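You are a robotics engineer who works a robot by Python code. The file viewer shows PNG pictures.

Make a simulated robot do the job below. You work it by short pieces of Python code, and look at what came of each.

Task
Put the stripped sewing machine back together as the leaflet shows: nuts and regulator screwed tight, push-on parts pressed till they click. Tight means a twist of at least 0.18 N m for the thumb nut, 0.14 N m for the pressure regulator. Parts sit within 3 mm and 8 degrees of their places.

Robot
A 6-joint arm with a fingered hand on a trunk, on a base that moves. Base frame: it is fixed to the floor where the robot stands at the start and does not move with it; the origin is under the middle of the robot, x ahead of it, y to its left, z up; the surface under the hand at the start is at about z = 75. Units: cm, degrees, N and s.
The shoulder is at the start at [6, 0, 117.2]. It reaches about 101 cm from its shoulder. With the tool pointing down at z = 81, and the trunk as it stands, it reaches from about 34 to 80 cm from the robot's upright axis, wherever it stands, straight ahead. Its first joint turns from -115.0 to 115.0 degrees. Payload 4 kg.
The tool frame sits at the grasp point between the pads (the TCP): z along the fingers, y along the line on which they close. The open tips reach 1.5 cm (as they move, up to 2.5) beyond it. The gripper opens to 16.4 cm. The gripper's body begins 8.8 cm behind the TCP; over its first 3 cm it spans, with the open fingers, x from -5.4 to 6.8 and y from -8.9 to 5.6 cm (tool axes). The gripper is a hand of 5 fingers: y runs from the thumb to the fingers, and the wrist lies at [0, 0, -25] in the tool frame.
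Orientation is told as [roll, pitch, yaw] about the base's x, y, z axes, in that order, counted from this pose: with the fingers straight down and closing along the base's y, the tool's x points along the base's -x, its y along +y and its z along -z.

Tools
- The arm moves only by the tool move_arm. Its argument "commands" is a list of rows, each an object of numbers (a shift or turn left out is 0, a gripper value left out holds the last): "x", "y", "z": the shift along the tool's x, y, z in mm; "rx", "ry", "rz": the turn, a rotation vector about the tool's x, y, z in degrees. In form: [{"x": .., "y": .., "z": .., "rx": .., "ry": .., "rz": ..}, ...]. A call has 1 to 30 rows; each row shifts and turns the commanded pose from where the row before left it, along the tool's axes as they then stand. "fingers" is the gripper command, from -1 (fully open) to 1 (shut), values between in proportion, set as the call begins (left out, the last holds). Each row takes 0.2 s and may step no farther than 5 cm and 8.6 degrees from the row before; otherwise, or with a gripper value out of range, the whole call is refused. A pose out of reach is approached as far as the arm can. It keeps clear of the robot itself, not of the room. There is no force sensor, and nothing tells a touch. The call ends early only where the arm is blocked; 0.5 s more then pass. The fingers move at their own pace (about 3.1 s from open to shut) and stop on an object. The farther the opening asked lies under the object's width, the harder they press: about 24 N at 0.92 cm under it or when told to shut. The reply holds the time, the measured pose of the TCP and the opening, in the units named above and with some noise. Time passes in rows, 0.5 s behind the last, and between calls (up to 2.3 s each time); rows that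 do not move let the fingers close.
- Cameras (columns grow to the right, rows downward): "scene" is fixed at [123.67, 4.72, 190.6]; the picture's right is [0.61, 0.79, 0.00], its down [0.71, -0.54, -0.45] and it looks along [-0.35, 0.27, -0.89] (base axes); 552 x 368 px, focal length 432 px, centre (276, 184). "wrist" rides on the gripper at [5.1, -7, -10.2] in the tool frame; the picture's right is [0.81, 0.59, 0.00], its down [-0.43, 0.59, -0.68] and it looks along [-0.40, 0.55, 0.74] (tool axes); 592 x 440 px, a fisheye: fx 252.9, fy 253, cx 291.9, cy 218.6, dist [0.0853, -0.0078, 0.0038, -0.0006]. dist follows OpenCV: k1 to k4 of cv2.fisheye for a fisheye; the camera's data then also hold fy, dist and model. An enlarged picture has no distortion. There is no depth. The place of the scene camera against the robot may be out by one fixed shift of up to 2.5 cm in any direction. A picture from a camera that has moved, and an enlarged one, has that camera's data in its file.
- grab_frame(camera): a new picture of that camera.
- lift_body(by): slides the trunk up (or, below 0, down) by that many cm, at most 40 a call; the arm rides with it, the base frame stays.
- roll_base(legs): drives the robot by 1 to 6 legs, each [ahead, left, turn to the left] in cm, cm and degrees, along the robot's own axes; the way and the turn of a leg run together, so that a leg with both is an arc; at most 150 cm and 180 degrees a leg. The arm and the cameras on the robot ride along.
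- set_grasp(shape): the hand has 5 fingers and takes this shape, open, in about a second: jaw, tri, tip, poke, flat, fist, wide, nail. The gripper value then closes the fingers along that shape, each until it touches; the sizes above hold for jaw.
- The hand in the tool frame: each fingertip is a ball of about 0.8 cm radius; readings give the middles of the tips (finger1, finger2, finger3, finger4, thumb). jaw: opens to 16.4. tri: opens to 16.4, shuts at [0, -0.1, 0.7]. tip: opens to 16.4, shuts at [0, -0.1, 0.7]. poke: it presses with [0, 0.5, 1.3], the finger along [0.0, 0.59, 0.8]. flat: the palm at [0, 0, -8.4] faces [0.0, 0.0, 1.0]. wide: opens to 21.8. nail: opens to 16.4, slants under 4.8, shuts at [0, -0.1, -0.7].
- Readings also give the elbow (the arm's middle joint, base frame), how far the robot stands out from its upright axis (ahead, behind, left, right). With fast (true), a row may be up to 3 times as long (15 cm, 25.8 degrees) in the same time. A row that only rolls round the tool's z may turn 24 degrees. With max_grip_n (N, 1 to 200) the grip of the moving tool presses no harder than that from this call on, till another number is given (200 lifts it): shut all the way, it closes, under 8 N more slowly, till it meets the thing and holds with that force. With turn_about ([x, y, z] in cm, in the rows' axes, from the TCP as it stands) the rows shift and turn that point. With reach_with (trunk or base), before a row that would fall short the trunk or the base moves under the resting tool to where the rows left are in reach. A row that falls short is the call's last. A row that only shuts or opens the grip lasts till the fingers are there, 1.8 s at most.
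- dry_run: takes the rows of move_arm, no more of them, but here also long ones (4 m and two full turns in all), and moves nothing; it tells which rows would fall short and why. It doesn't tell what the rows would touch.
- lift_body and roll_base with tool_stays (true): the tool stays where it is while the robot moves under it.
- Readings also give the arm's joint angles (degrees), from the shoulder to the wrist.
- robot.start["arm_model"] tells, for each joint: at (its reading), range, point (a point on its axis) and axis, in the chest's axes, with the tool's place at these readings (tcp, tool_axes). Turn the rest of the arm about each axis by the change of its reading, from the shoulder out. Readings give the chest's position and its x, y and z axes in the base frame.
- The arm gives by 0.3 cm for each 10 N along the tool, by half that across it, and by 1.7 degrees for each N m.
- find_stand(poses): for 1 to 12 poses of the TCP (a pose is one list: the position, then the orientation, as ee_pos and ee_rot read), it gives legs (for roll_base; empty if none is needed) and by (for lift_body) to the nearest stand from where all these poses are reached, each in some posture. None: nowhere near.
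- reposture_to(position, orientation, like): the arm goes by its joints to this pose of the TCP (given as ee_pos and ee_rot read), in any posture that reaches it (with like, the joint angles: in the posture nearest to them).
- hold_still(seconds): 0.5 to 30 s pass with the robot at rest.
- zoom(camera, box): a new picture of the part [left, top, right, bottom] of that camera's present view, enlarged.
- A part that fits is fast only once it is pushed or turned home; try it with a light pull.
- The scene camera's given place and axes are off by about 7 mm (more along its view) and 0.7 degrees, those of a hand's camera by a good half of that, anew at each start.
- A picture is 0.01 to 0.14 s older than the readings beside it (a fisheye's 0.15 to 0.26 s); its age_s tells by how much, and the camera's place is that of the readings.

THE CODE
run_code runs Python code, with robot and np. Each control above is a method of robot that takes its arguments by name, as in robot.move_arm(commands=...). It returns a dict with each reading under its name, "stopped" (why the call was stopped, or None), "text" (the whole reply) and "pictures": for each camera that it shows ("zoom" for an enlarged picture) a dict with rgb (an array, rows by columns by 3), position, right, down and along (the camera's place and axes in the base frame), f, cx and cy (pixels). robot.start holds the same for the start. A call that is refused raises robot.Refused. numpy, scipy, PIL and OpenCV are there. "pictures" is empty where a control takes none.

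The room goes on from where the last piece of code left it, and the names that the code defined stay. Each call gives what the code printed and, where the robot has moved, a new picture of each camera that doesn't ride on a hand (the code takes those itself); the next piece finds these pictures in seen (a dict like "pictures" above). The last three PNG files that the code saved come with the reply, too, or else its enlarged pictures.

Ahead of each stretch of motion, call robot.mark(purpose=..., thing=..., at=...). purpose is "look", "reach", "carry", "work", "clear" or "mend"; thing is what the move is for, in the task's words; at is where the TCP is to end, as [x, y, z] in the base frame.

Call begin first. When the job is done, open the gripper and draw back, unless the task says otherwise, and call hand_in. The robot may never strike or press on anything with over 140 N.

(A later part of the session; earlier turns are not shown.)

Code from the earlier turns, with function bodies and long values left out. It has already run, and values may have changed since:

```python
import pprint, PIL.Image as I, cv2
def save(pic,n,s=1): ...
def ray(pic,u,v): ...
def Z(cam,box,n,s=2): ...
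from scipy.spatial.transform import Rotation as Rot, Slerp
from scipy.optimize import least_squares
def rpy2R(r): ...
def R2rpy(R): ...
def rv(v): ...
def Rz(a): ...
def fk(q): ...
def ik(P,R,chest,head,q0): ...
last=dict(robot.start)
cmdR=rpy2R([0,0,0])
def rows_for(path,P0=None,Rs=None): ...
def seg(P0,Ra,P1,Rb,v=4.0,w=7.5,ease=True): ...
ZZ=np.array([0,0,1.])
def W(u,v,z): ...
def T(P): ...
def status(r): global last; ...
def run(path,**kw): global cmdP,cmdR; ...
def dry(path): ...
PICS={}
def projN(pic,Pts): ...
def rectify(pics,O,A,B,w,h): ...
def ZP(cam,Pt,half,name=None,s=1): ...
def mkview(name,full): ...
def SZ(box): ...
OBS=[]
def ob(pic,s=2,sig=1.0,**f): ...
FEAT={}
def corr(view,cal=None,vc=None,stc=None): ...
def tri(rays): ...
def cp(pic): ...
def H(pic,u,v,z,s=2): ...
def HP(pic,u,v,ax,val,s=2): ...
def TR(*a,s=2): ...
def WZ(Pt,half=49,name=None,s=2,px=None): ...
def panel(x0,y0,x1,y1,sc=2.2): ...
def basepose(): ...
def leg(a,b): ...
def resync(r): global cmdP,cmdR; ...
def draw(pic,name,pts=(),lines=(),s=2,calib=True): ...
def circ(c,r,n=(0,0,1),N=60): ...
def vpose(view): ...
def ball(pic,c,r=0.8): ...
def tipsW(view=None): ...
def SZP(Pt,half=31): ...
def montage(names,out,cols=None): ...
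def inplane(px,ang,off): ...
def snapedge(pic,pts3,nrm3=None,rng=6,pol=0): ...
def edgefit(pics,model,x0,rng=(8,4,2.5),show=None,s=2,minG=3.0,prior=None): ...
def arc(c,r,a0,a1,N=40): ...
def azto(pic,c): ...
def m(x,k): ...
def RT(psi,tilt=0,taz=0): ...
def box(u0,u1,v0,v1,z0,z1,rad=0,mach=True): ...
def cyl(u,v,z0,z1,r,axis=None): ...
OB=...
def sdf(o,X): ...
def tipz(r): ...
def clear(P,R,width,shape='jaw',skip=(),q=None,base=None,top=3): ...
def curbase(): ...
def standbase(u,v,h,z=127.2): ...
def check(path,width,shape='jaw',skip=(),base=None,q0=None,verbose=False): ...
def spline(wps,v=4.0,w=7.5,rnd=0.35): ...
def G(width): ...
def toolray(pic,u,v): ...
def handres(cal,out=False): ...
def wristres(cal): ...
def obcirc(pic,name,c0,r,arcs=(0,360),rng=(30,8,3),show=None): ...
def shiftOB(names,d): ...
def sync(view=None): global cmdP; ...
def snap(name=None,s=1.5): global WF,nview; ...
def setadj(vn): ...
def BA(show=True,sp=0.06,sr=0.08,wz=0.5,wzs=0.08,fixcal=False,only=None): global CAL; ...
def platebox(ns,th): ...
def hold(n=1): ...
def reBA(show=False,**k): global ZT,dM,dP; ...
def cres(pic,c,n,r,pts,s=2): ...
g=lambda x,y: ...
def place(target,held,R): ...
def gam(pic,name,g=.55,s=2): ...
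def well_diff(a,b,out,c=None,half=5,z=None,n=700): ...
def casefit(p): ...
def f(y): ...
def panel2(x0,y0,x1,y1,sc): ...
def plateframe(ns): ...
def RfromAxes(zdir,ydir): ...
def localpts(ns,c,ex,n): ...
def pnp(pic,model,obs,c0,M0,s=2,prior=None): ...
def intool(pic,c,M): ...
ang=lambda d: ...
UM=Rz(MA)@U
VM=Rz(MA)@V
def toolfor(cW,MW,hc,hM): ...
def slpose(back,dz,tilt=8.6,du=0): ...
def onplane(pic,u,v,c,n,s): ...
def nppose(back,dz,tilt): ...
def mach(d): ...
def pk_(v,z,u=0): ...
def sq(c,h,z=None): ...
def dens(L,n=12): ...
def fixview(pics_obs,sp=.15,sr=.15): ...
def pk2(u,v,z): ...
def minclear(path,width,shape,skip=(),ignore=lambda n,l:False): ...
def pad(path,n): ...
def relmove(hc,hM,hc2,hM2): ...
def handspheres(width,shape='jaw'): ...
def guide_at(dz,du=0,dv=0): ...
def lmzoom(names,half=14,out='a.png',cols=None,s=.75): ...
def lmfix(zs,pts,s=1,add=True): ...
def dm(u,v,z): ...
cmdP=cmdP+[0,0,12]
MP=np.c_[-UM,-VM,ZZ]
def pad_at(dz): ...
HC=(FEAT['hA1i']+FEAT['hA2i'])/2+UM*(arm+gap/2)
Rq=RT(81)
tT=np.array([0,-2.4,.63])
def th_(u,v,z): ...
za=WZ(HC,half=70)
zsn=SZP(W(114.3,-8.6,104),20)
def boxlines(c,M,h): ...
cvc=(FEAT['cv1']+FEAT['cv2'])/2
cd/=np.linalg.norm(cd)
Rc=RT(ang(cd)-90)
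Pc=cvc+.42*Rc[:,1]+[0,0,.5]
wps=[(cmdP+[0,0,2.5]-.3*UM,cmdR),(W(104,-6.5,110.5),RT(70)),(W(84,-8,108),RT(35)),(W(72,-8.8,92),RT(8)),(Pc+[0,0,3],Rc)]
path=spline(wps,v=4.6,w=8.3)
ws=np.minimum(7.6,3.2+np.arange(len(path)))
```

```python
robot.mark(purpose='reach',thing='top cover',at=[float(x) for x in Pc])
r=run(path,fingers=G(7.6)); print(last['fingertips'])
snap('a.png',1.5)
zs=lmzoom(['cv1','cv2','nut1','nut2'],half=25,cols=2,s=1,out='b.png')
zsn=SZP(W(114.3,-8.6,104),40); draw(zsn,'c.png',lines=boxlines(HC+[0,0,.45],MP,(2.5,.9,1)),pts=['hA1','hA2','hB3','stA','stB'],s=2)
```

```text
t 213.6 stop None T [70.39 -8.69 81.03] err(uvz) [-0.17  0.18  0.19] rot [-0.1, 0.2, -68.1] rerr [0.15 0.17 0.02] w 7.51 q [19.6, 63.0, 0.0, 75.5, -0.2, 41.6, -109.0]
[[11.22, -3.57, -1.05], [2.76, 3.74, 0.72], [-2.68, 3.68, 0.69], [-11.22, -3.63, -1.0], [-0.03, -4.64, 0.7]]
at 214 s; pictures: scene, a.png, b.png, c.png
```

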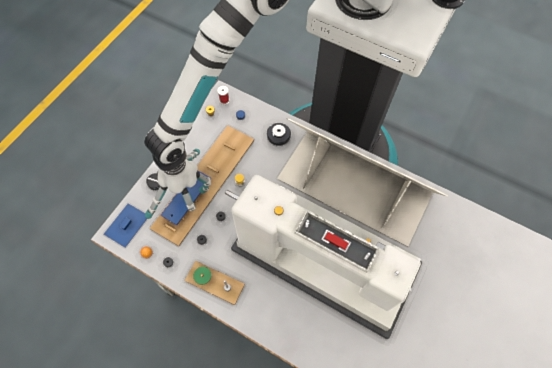

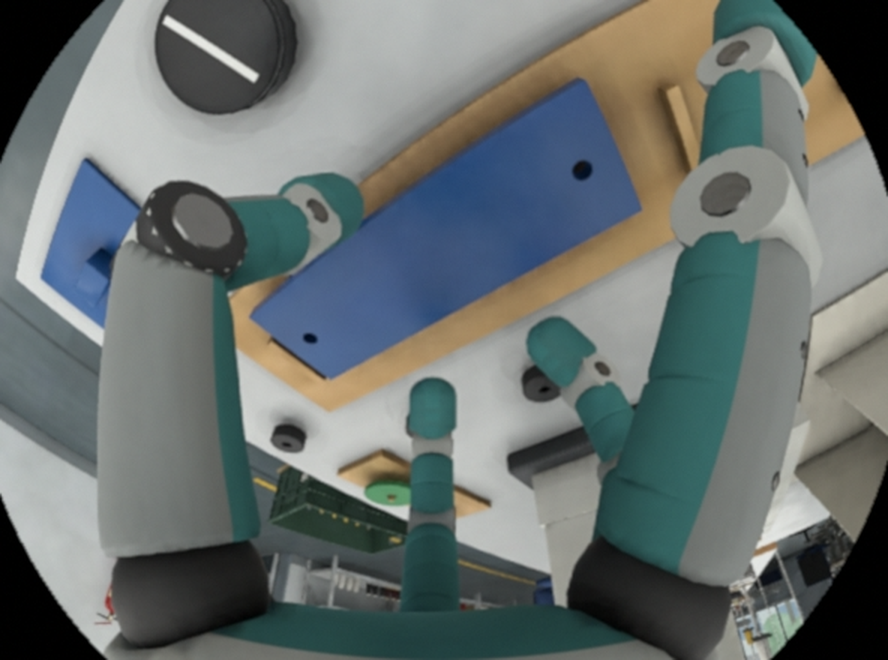

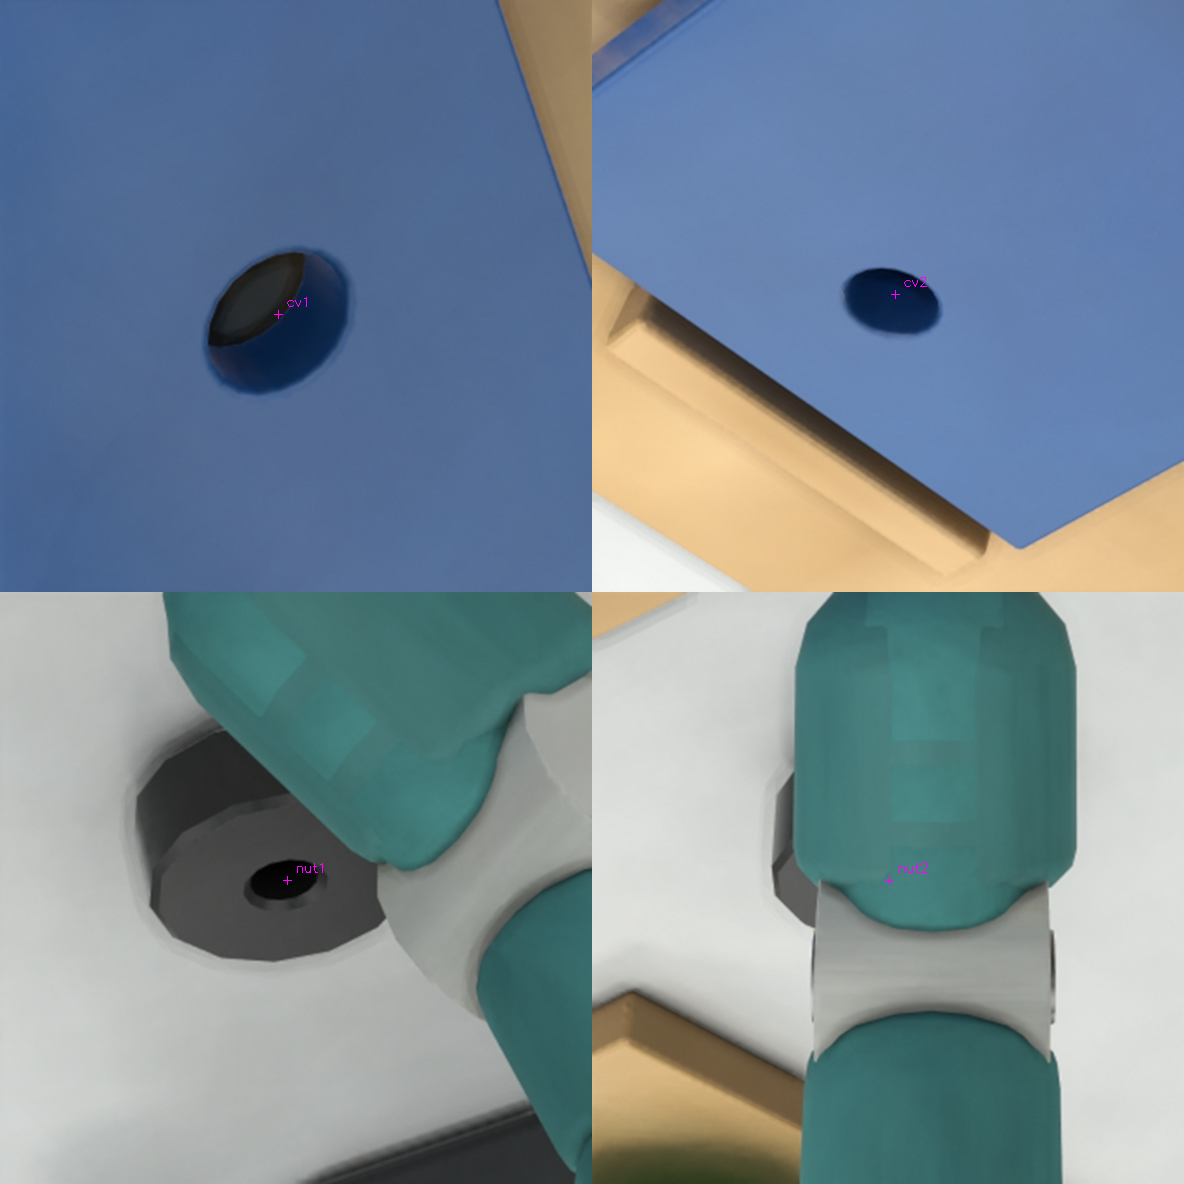

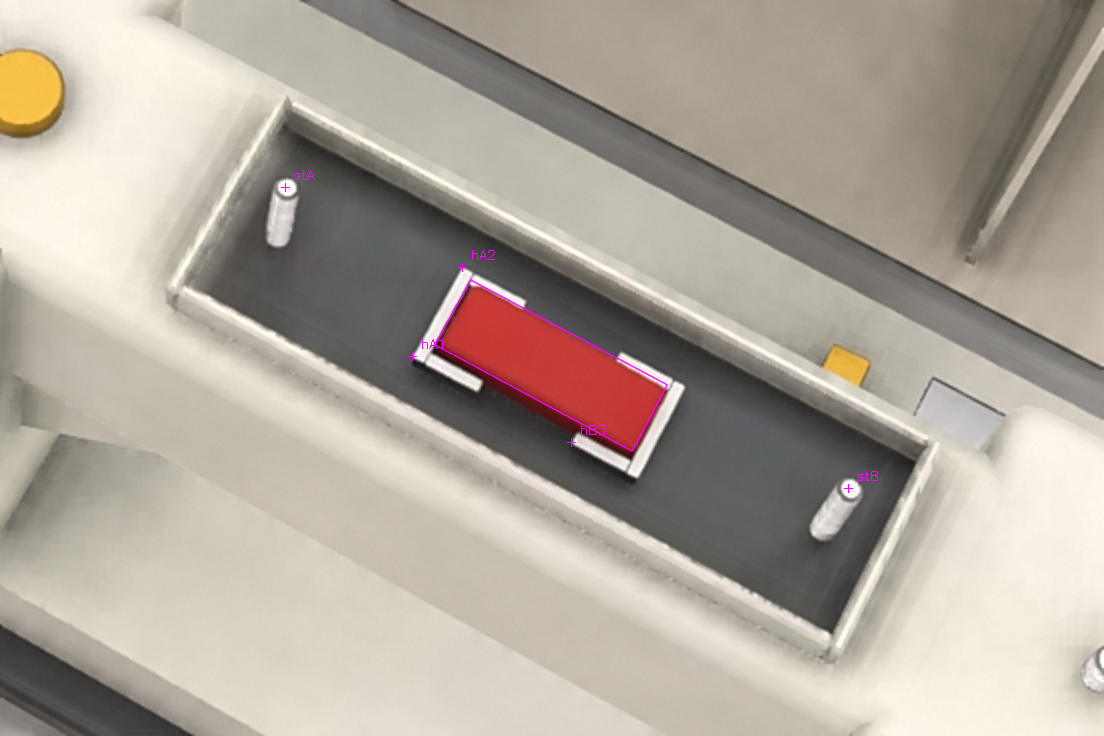

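```python
ob(zs['cv1'],s=1,cv1=(278,321)); ob(zs['cv2'],s=1,cv2=(300,302),cvD=(429,550)); ob(zs['nut1'],s=1,sig=2,nut1=(285,290))
ob(zsn,stA=(286,188),stB=(850,489))
zs2=lmzoom(['cvA','cvB','cvC','nut3'],half=20,cols=2,s=1,out='b.png')
zd=WZ(W(59.1,-9.4,77),half=60,name='a.png',s=1.5); PICS['dial_a']=zd
```

```text
Traceback (most recent call last):
  File "code167", line 3, in <module>
    zs2=lmzoom(['cvA','cvB','cvC','nut3'],half=20,cols=2,s=1,out='b.png')
  File "code141", line 4, in lmzoom
    zs[n]=WZ(FEAT[n],half=half); draw(zs[n],'t%d.png'%i,pts=[n],s=s)
             ~~~~^^^
KeyError: 'cvC'
at 214 s; pictures: t0.png, t1.png
```

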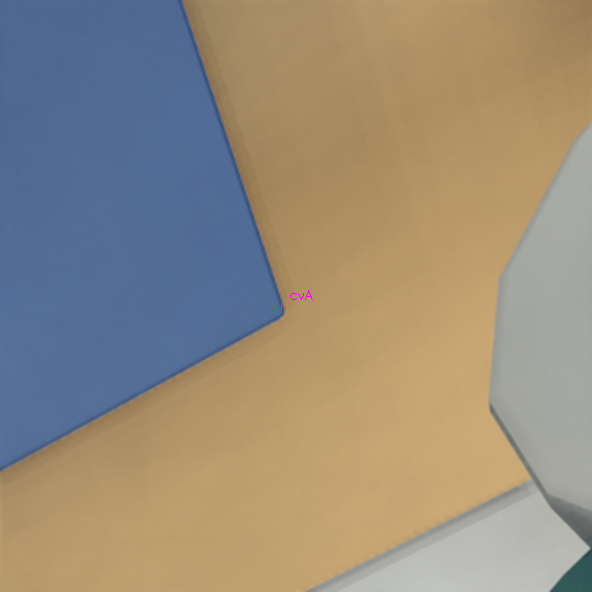

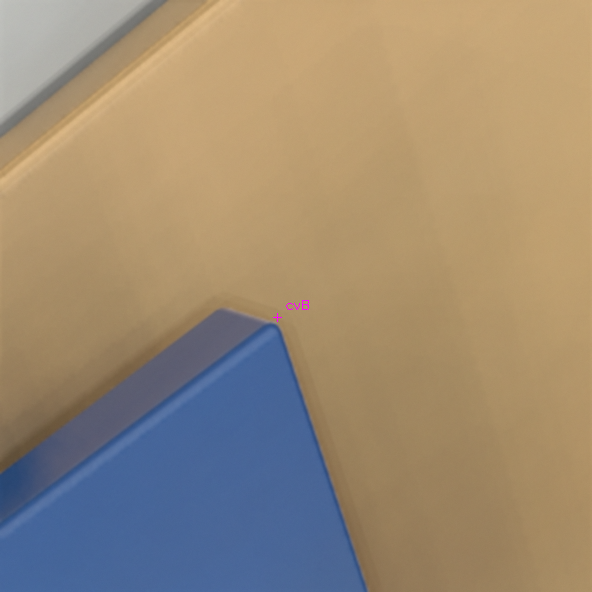

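```python
zA=WZ(FEAT['cvA'],half=20); zB=WZ(FEAT['cvB'],half=20); ob(zA,s=1,cvA=(286,315)); ob(zB,s=1,cvB=(277,320))
FEAT['cvC']=W(67.43,-17.27,77.34)
zs2=lmzoom(['cvC','nut3'],half=20,cols=2,s=1,out='b.png')
zd=WZ(W(59.1,-9.4,77),half=60,name='a.png',s=1.5); PICS['dial_a']=zd
zf=WZ(W(60,-24,75.5),half=50,name='c.png',s=1.5); PICS['face_a']=zf
```

```text
at 214 s; pictures: b.png, a.png, c.png
```

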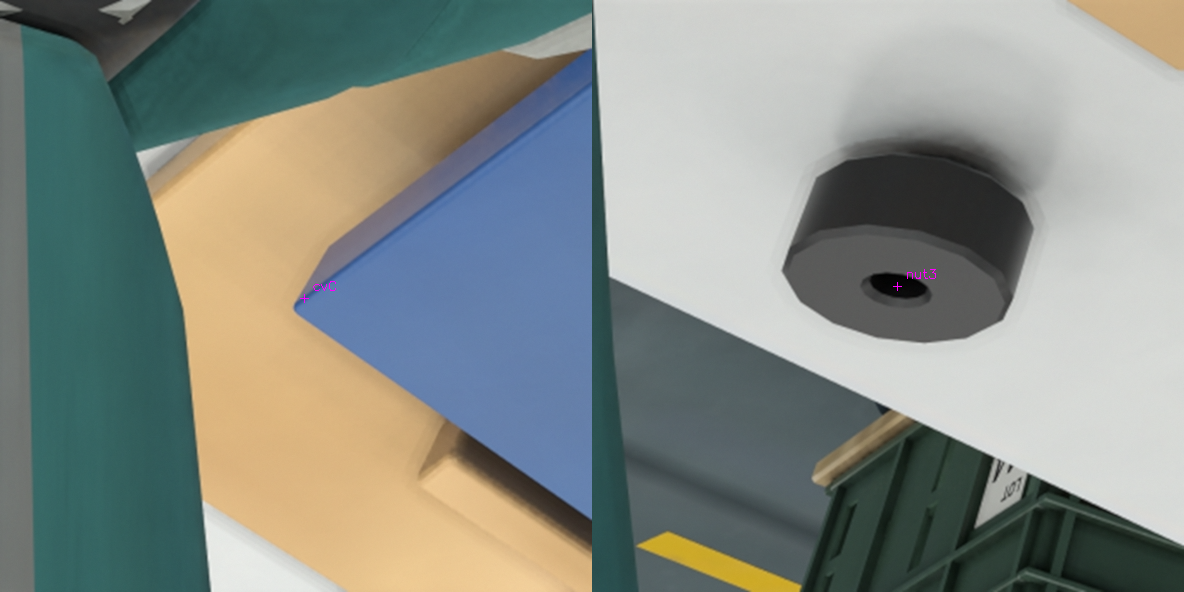

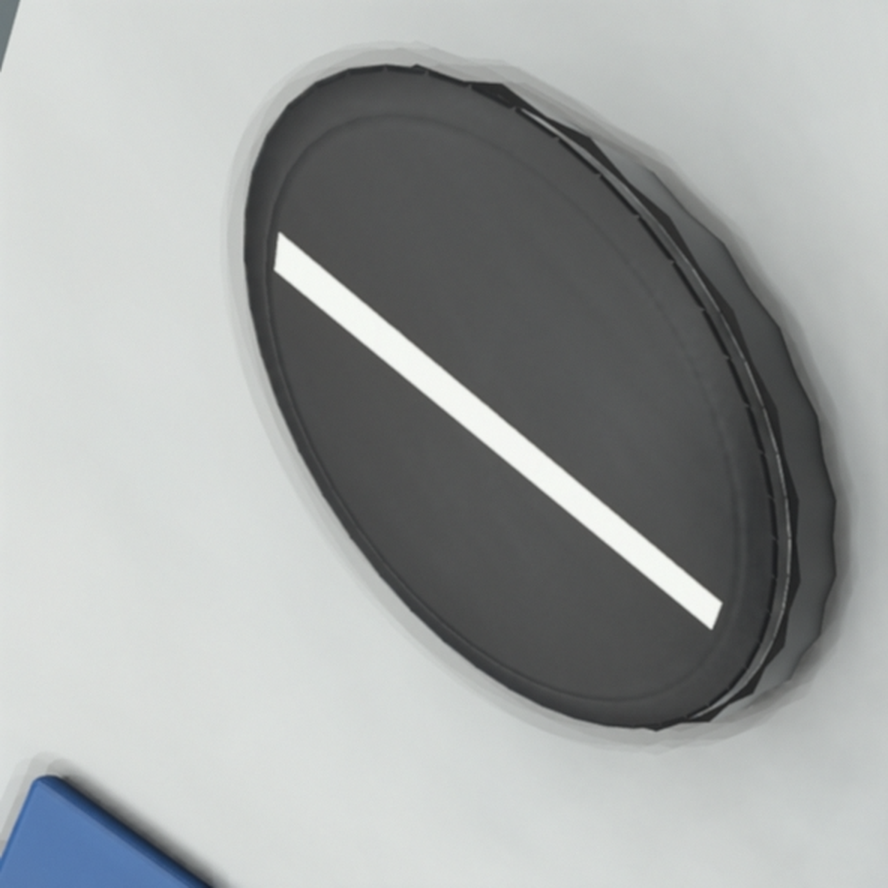

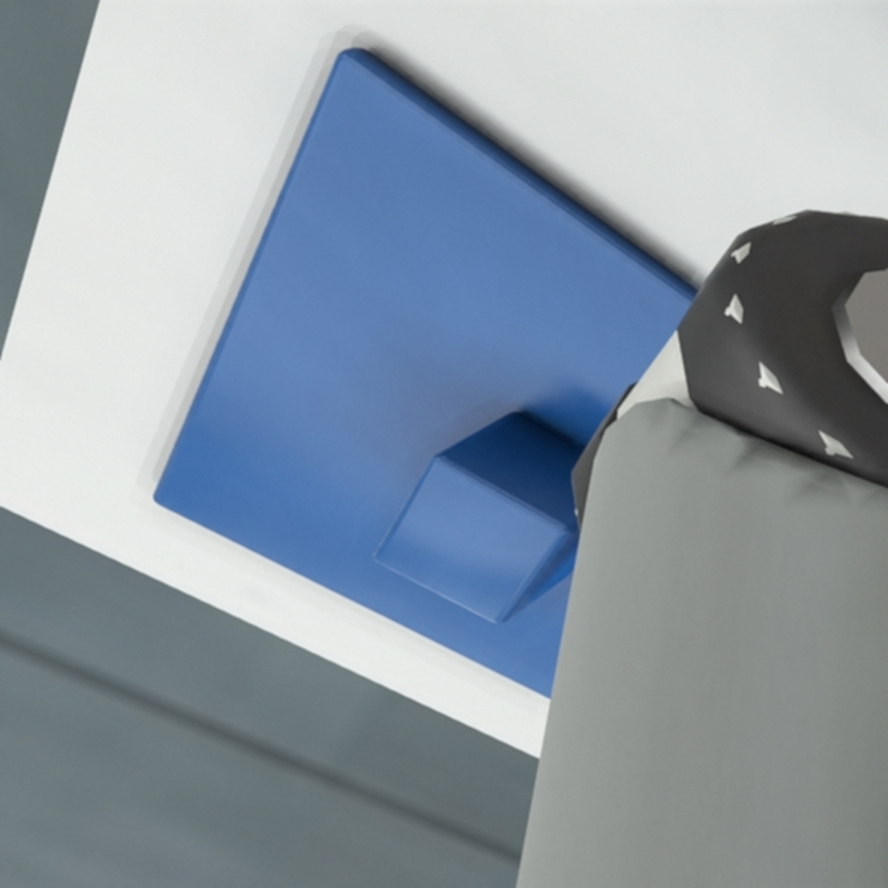

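```python
ob(zs2['cvC'],s=1,cvC=(292,308)); ob(zs2['nut3'],s=1,nut3=(304,289)); ob(zd,s=1.5,dl1=(277,252),dl2=(717,616))
ob(zf,s=1.5,sig=2,fp1=(343,50),fp4=(152,499),fh1=(438,456),fh2=(571,530),fh3=(502,624),fh4=(373,557))
BA(show=['cv1','cv2','cvA','cvB','cvC','cvD','nut1','nut2','nut3','dl1','dl2','fp1','fp4','stA','stB'],wz=0.95,wzs=.08); sync()
cvc=(FEAT['cv1']+FEAT['cv2'])/2; cd=(FEAT['cv1']-FEAT['cv2'])*[1,1,0]; cd/=np.linalg.norm(cd); print(T(cvc),ang(cd))
CM,CMR=localpts(['cv1','cv2','cvA','cvB','cvC','cvD'],cvc,cd,ZZ); print({k:np.round(v,2).tolist() for k,v in CM.items()})
Rc=RT(ang(cd)-90); Pc=cvc+.38*Rc[:,1]+[0,0,.4]
r=run(spline([(Pc,Rc)],v=1.0)); print(last['fingertips'])
r=run(hold(),fingers=1,max_grip_n=12); print(last['fingertips'])
robot.mark(purpose='carry',thing='top cover',at=[float(x) for x in W(114.25,-8.5,105.4)])
r=run([(Pc+[0,0,z],Rc) for z in (0,.3,1,2,3,3.5)]); print(last['fingertips'])
snap('a.png',1.5)
```

```text
cost 102.3 cal [ 0.03  0.38  0.94  0.03  0.    0.04  0.48  1.3  -0.35 -0.1  -0.69 -0.4 ] sd wt [0.02 0.02 0.06] last view [-0.    0.02 -0.05 -0.    0.01 -0.01]
cv1 [70.12 -1.9  77.35] w28:0.2 w35:0.0 w46:0.1 w48:0.1 w62:0.0 w68:0.0
cv2 [ 70.18 -15.86  77.36] s:0.3 w0:0.2 w3:0.1 w48:0.0 w68:0.0
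cvA [72.89 -0.41 77.34] w28:0.1 s:0.1 w35:0.0 w46:0.1 w62:0.1 w68:0.1
cvB [67.35 -0.43 77.34] s:0.6 w35:0.1 w46:0.1 w48:0.1 w62:0.0 w68:0.1
cvC [ 67.42 -17.37  77.33] w48:0.1 w68:0.0
cvD [ 72.98 -17.35  77.34] w48:0.0 w68:0.0
dl1 [57.07 -9.92 76.98] s:0.6 w0:0.1 w1:0.2 w68:0.1
dl2 [60.99 -8.98 77.04] s:0.2 w0:0.4 w68:0.0
fp1 [ 56.18 -18.83  75.24] s:0.0 w0:0.8 w1:1.3 w3:0.3 w68:0.2
fp4 [ 56.26 -29.67  75.28] s:0.3 w1:0.8 w3:0.4 w68:0.3
nut1 [81.7  -8.67 76.44] s:0.2 w0:0.4 w3:0.1 w68:0.0
nut2 [ 81.04 -17.13  76.46] s:0.1 w0:0.5 w3:0.1
nut3 [ 76.91 -27.01  76.44] w3:0.1 s:0.2 w4:0.1 w68:0.0
stA [107.26  -8.62 106.06] s:0.2 w1:0.6 w2:0.4 w64:0.1 w65:0.1 s:0.0
stB [121.24  -8.5  106.1 ] s:0.1 w1:0.6 w2:0.6 s:0.1
sync [-0.2   0.18  0.11]
[70.15 -8.88 77.35] 90.27233723525801
{'cv1': [6.98, 0.0, -0.0], 'cv2': [-6.98, 0.0, 0.0], 'cvA': [8.45, -2.79, -0.01], 'cvB': [8.46, 2.76, -0.02], 'cvC': [-8.47, 2.77, -0.02], 'cvD': [-8.48, -2.79, -0.01]}
t 215.7 stop None T [70.7  -9.03 77.8 ] err(uvz) [ 0.17 -0.15  0.05] rot [-0.1, 0.2, -68.1] rerr [0.15 0.17 0.03] w 7.51 q [19.3, 67.2, 0.0, 72.7, -0.2, 40.2, -108.7]
[[11.22, -3.57, -1.05], [2.76, 3.74, 0.72], [-2.68, 3.68, 0.69], [-11.22, -3.63, -1.0], [-0.03, -4.64, 0.7]]
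t 217.2 stop None T [70.79 -8.84 77.71] err(uvz) [ 0.26  0.04 -0.04] rot [-0.1, 0.2, -68.1] rerr [0.15 0.17 0.03] w 5.89 q [19.3, 67.2, 0.0, 72.8, -0.2, 40.0, -108.7]
[[10.47, -3.33, -0.35], [2.02, 3.08, 0.6], [-1.96, 3.03, 0.63], [-10.49, -3.36, -0.39], [-0.07, -3.65, 0.6]]
t 218.8 stop None T [70.65 -8.98 81.21] err(uvz) [ 0.12 -0.1  -0.04] rot [-0.1, 0.2, -68.1] rerr [0.15 0.17 0.03] w 5.85 q [19.3, 62.8, 0.0, 75.4, -0.2, 41.9, -108.7]
[[10.0, -3.27, -0.07], [1.98, 2.8, 0.58], [-2.02, 2.88, 0.58], [-9.17, -3.04, 0.43], [0.0, -3.78, 0.66]]
at 219 s; pictures: scene, a.png
```

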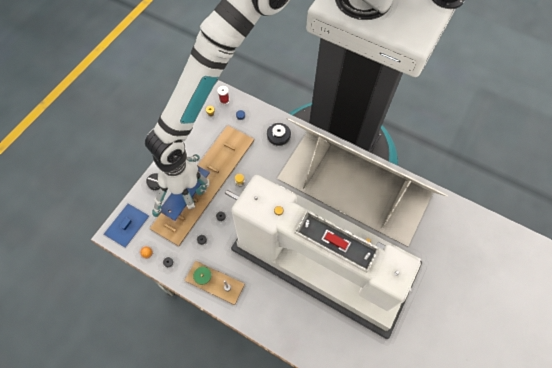

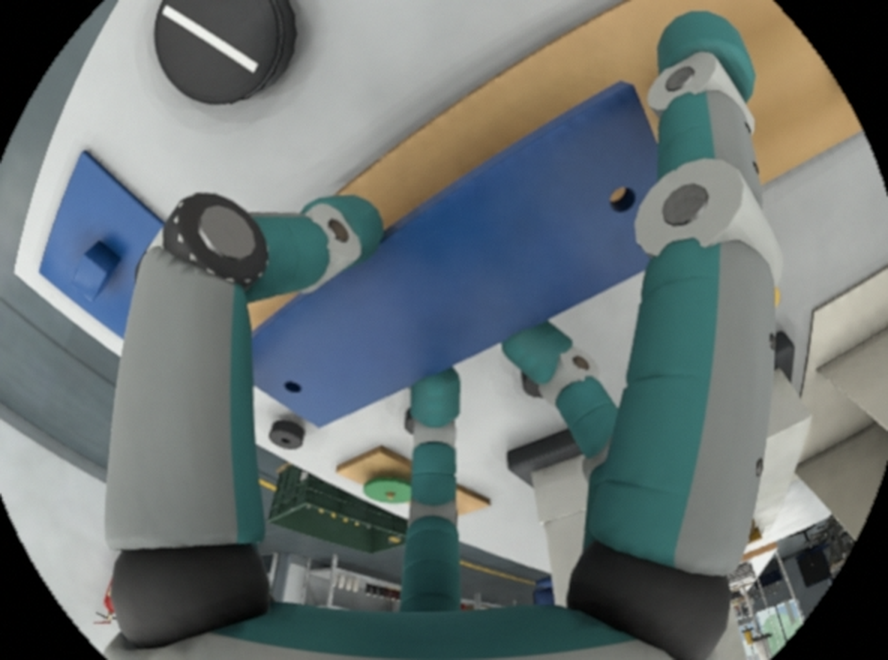

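```python
OB.pop('p_cover',None)
def heldclear(path,pts,rad=0,skip=()):
    m_=(99,None)
    for P,R in path:
        X=P+np.array(pts)@R.T
        for n,o in OB.items():
            if n in skip: continue
            d=sdf(o,X).min()-rad
            if d<m_[0]: m_=(round(float(d),1),n)
    return m_
cpts=[(x,y,1.25) for x in np.linspace(-8.5,8.5,12) for y in (-3.3,-.4,2.4)]
Rt=RT(90.55); Pt=(FEAT['stA']+FEAT['stB'])/2+.45*Rt[:,1]+[0,0,3.2]
wps=[(W(71.5,-8.8,92),RT(10)),(W(79,-8.5,108),RT(40)),(W(98,-8.2,111),RT(80)),(Pt,Rt)]
path=spline(wps,v=4.2,w=8); check(path,5.9,'tri+'); print(len(path),heldclear(path,cpts))
r=run(path); print(last['fingertips'])
snap('a.png',1.5)
p=SZP(W(114.3,-8.6,106),50); save(p,'b.png',2)
```

```text
ikerr 0.00 q end [ -21.   38.    0.   75.   -0.   67. -159.] j6 [43. 67.] maxstep 5.0 [(2.9, 'stB', 'tip4'), (3.2, 'stA', 'tip1'), (3.4, 'trayF', 'nail'), (3.4, 'trayR', 'nail')]
17 (1.9, 'stB')
t 223.3 stop None T [114.51  -8.06 109.27] err(uvz) [ 0.27  0.05 -0.01] rot [0.0, 0.1, 22.1] rerr [-0.04  0.09 -0.05] w 5.81 q [-21.1, 37.9, 0.0, 75.2, -0.1, 66.8, -158.5]
[[10.0, -3.27, -0.07], [1.98, 2.8, 0.58], [-2.02, 2.88, 0.58], [-9.17, -3.04, 0.43], [0.01, -3.78, 0.65]]
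at 223 s; pictures: scene, a.png, b.png
```

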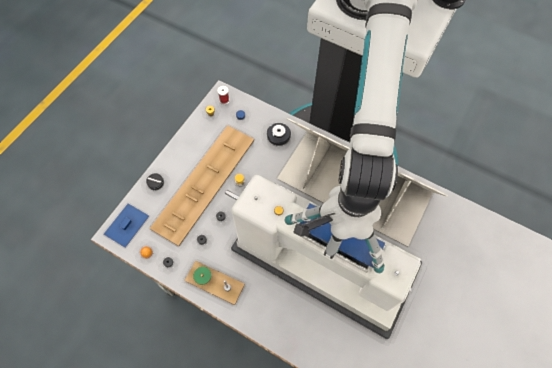

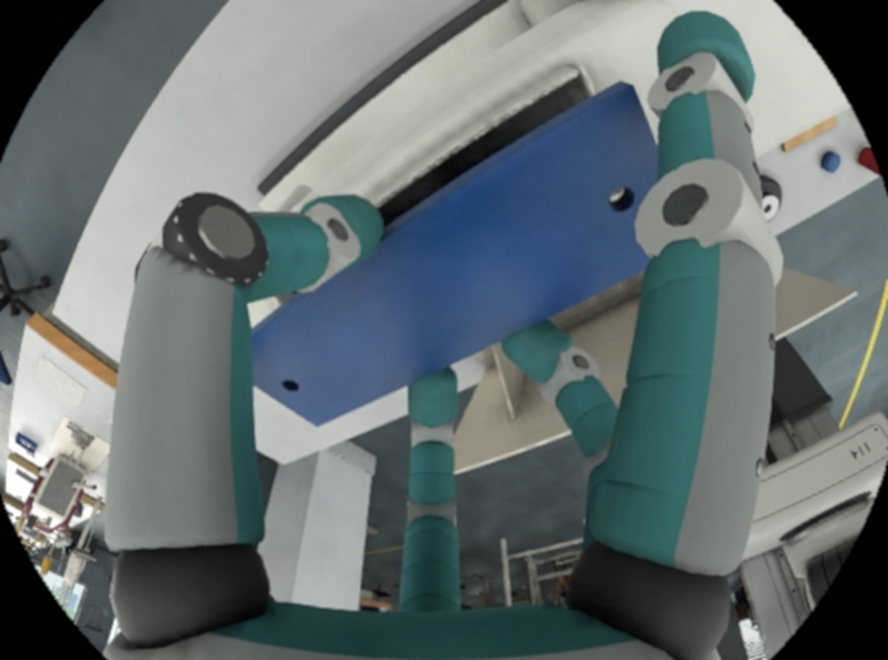

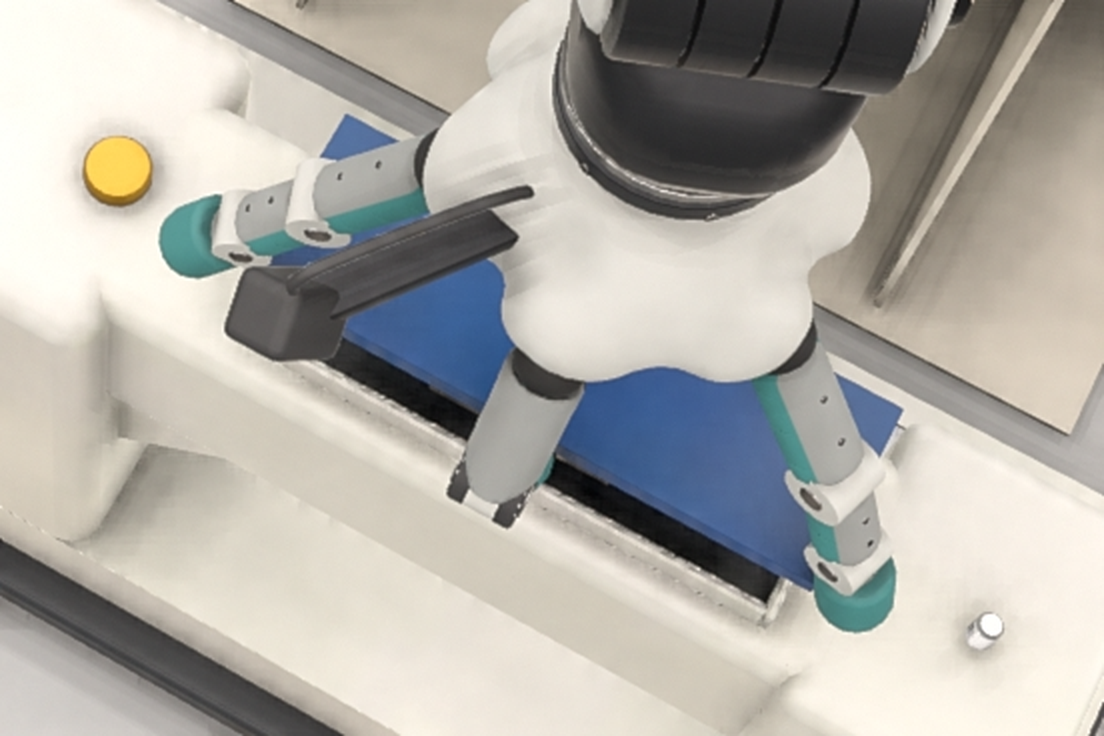

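```python
o=[o for o in OBS if o[0]=='trA1'][0]; dt,Rr=corr(o[1]); oo=o[2]+dt; d=Rr@o[3]; FEAT['trA1']=oo+d*(104.15-oo[2])/d[2]; print(T(FEAT['trA1']))
def pxzoom(pxs,half=14,out='a.png',cols=2,s=1,pts=(),lines=()):
    zs={}
    for i,(n,px) in enumerate(pxs.items()):
        zs[n]=WZ(None,px=np.array(px)/1.5,half=half); draw(zs[n],'t%d.png'%i,pts=pts,lines=lines,s=s)
        im=I.open('t%d.png'%i).convert('RGB'); w_=int(592*s); im.crop((0,0,w_,w_)).save('t%d.png'%i)
    montage(['t%d.png'%i for i in range(len(pxs))],out,cols); return zs
zs=pxzoom(dict(cv1=(621,198),cv2=(300,400),cvB=(605,80),tr=(470,130)),half=27,pts=['trA1','stA'])
```

```text
[105.9  -11.29 104.15]
at 223 s; pictures: a.png
```

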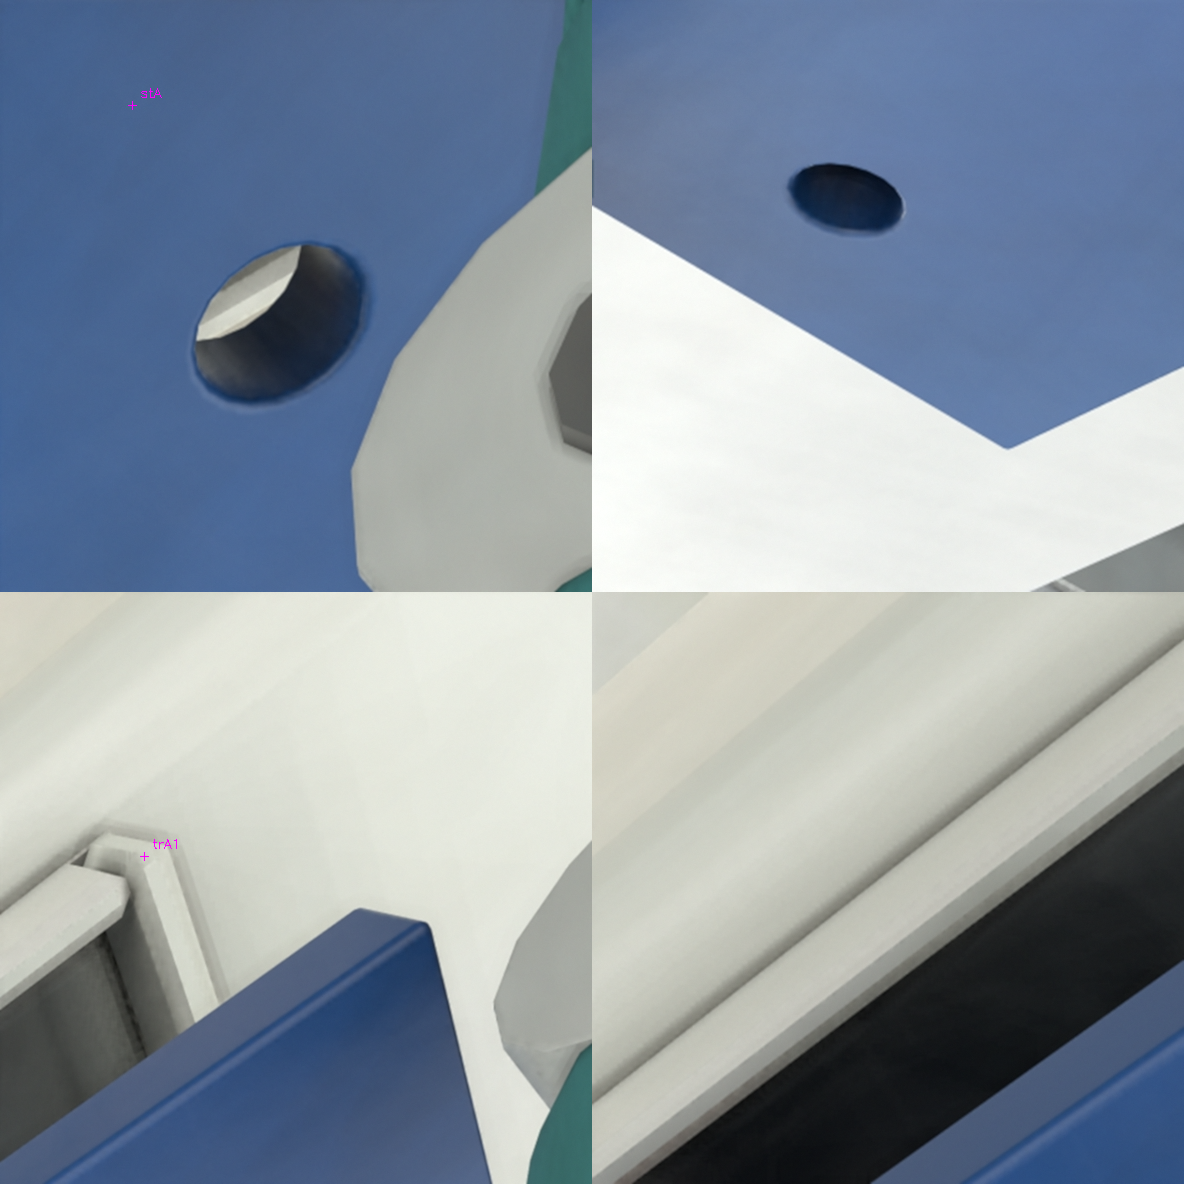

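```python
def pnpm(obs,model,c0,M0,s=1,prior=None):
    def f(x):
        M=rv(x[3:])@M0; r=[]
        for p,n,uv in obs:
            o,d=ray(cp(p),(uv[0]%(592*s))/s,(uv[1]%(592*s))/s); r.append(np.cross(c0+x[:3]+M@model[n]-o,d)*100)
        r=np.concatenate(r); return r if prior is None else np.r_[r,prior(c0+x[:3],M)]
    s_=least_squares(f,np.zeros(6)); print('pnp rms mm',(np.sqrt(np.mean(s_.fun**2))/10).round(3)); return c0+s_.x[:3],rv(s_.x[3:])@M0
CM['cvBb']=CM['cvB']+[0,0,-.8]
lmfix({'trA1':zs['cvB']},dict(trA1=(152,860)),add=False)
MC=np.c_[-UM,-VM,ZZ]
c_,M_=pnpm([(zs['cv1'],'cv1',(280,323)),(zs['cv2'],'cv2',(846,198)),(zs['cv2'],'cvD',(1008,451)),(zs['cvB'],'cvB',(429,920)),(zs['cvB'],'cvBb',(361,907))],CM,cmdP,MC)
hc,hM=intool(WF,c_,M_); print(hc,hM,T(c_),ang(-M_[:,0]),mach(M_[:,2]))
sync()
SC=(FEAT['stA']+FEAT['stB'])/2; print(T(SC),ang(FEAT['stB']-FEAT['stA']))
def cover_at(dz): return toolfor(SC+[0,0,.8+dz],MC,hc,hM)
Pe,Re=cover_at(.3); print(T(Pe),np.degrees(Rot.from_matrix(Re@cmdR.T).as_rotvec()))
r=run(spline([(Pe,Re)],v=.6)); print(last['fingertips'])
snap()
zs=pxzoom(dict(cv1=(621,198),cv2=(300,400),cvB=(605,80),tr=(470,130)),half=27,pts=['trA1','stA'])
```

```text
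fix [ 0.03 -0.04 -0.02] [-0.01 -0.01  0.  ] res mm [0.01]
pnp rms mm 0.04
[ 0.05 -0.46  0.34] [[ 1.    0.01  0.  ]
 [ 0.01 -1.   -0.01]
 [ 0.    0.01 -1.  ]] [114.52  -8.68 108.87] 0.16156465684775756 [ 0.   -0.01  1.  ]
sync [ 0.32 -0.1  -0.07]
[114.25  -8.56 106.08] 0.49160919363243044
[114.3   -8.1  107.52] [-0.45 -0.12  0.29]
t 224.4 stop None T [114.2   -8.04 107.45] err(uvz) [-0.1   0.05 -0.07] rot [-0.4, 0.1, 22.6] rerr [0.04 0.07 0.16] w 5.81 q [-20.8, 38.2, 0.0, 77.2, 0.0, 64.1, -159.3]
[[10.0, -3.27, -0.07], [1.98, 2.8, 0.58], [-2.02, 2.88, 0.58], [-9.17, -3.04, 0.43], [0.01, -3.78, 0.65]]
at 224 s; pictures: scene, a.png
```

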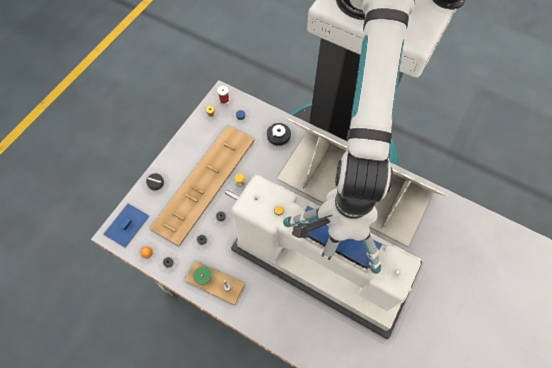

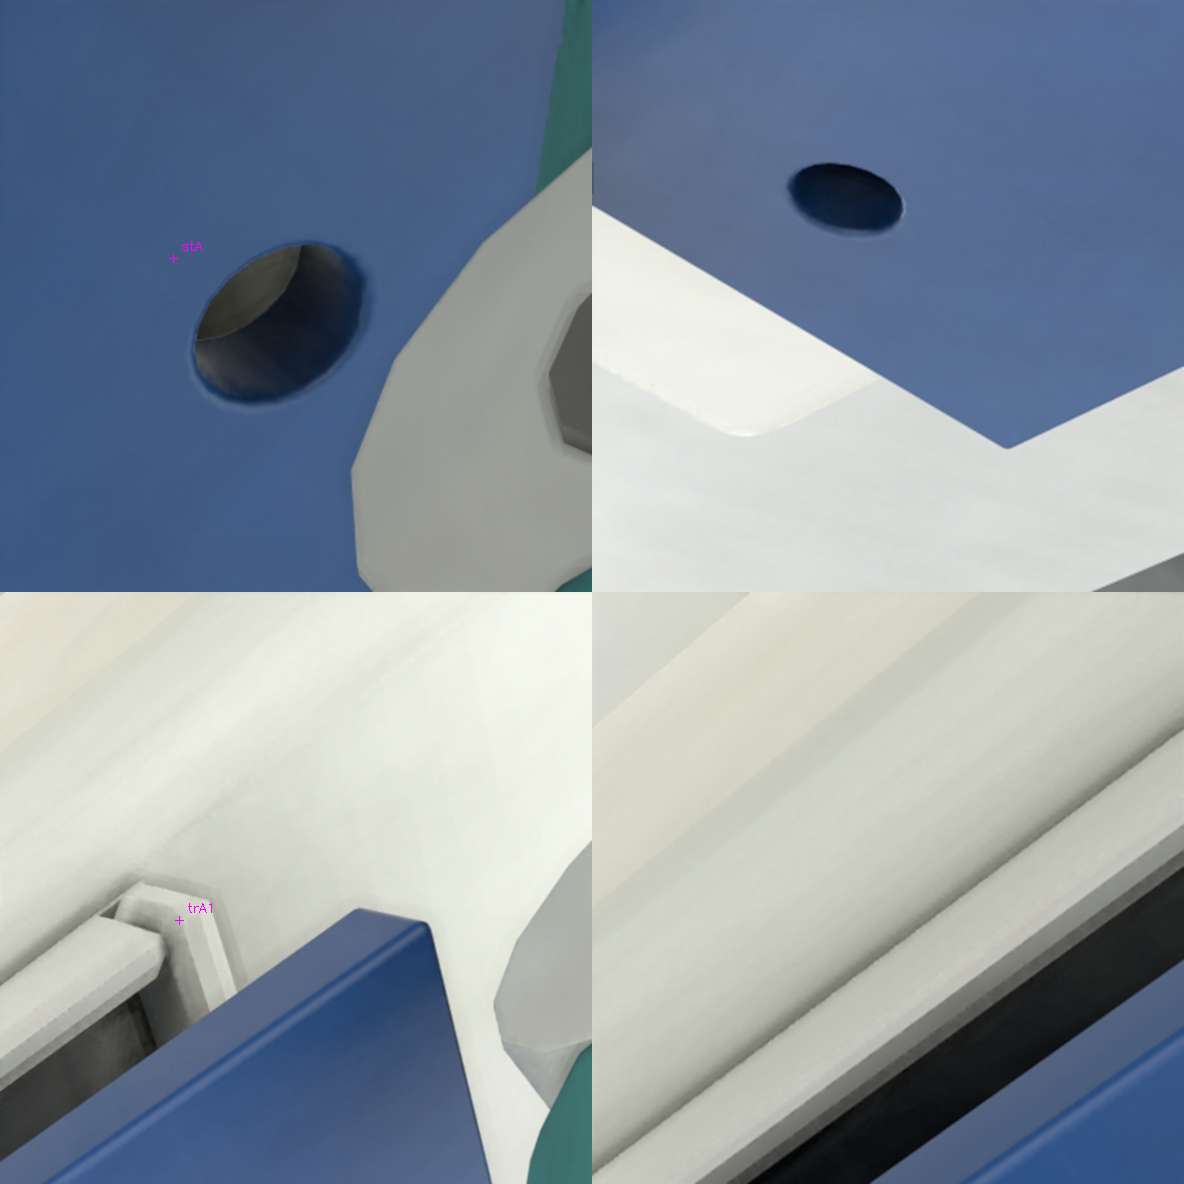

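```python
lmfix({'trA1':zs['cvB']},dict(trA1=(194,917)),add=False)
Pv,Rv=vpose(WF['view']); c_=Pv+Rv@hc; M_=Rv@hM
print(mach(c_-SC),ang(-M_[:,0]),mach(M_[:,2]))
e=[onplane(zs['tr'],762-592,1183-592,np.array([0,0,104.05]),ZZ,1),onplane(zs['tr'],1183-592,866-592,np.array([0,0,104.05]),ZZ,1),onplane(zs['cvB'],0,1090-592,np.array([0,0,104.05]),ZZ,1),onplane(zs['cvB'],160,977-592,np.array([0,0,104.05]),ZZ,1)]
print([mach(x-SC) for x in e])
for n,s_ in (('cv1','stA'),('cv2','stB')): print(mach(c_+M_@(CM[n]+[0,0,-.8])-FEAT[s_]))
p=SZP(W(114.3,-8.6,106),40); draw(p,'b.png',lines=[[c_+M_@CM[n] for n in ('cvA','cvB','cvC','cvD','cvA')]])
```

```text
fix [ 0.07 -0.03 -0.02] [-0.   -0.02 -0.  ] res mm [0.02]
[-0.08  0.02  1.03] 0.7352138314347727 [-0. -0.  1.]
[array([-2.95, -2.4 , -2.03]), array([-5.61, -2.45, -2.03]), array([-7.05, -2.46, -2.03]), array([-8.13, -2.44, -2.03])]
[-0.07 -0.01  0.24]
[-0.09  0.05  0.23]
at 224 s; pictures: b.png
```

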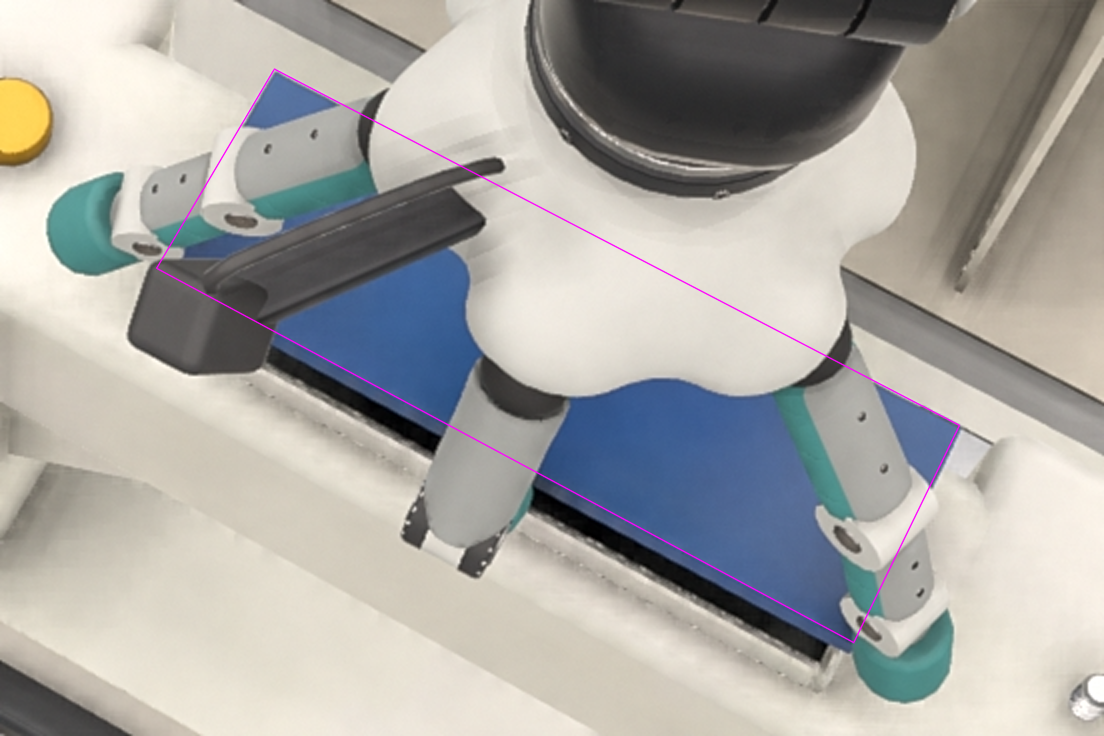

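```python
P0=cmdP+.07*UM-.02*VM; R0_=Rz(-.2)@cmdR
r=run([(P0+[0,0,-z],R0_) for z in (.0,.2,.45,.7,.9)]); print(last['fingertips'])
snap()
zs=pxzoom(dict(cv1=(621,198),cv2=(300,400)),half=27,pts=['trA1','stA'])
```

```text
t 225.7 stop None T [114.32  -8.25 106.62] err(uvz) [-0.05 -0.14  0.  ] rot [-0.4, -0.2, 21.9] rerr [ 0.15 -0.21 -0.34] w 5.74 q [-20.8, 39.0, 0.0, 77.2, 0.2, 63.4, -159.0]
[[10.0, -3.27, -0.07], [2.12, 2.9, 0.64], [-2.02, 2.79, 0.61], [-9.17, -3.04, 0.43], [0.01, -3.78, 0.65]]
at 226 s; pictures: scene, a.png
```

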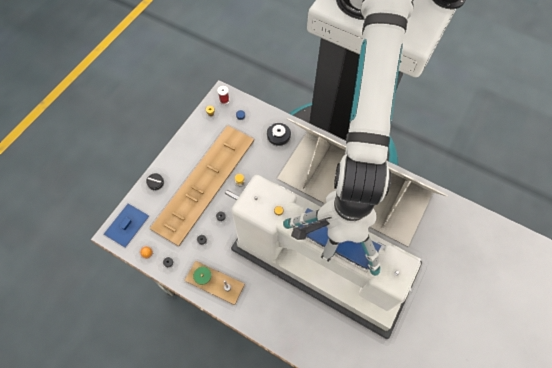

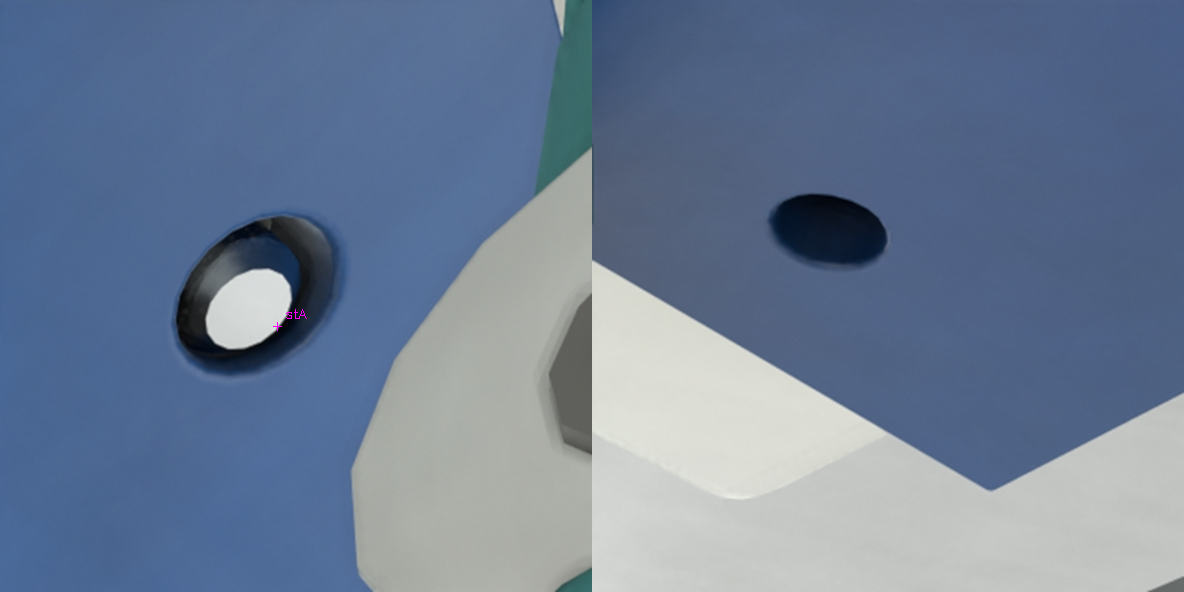

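```python
zs2=pxzoom(dict(cvB=(605,80),tr=(400,200)),half=27,pts=['trA1','stA'],out='a.png')
p=SZP(W(120,-8.6,106),25); save(p,'b.png',2); zsn=p
```

```text
at 226 s; pictures: a.png, b.png
```

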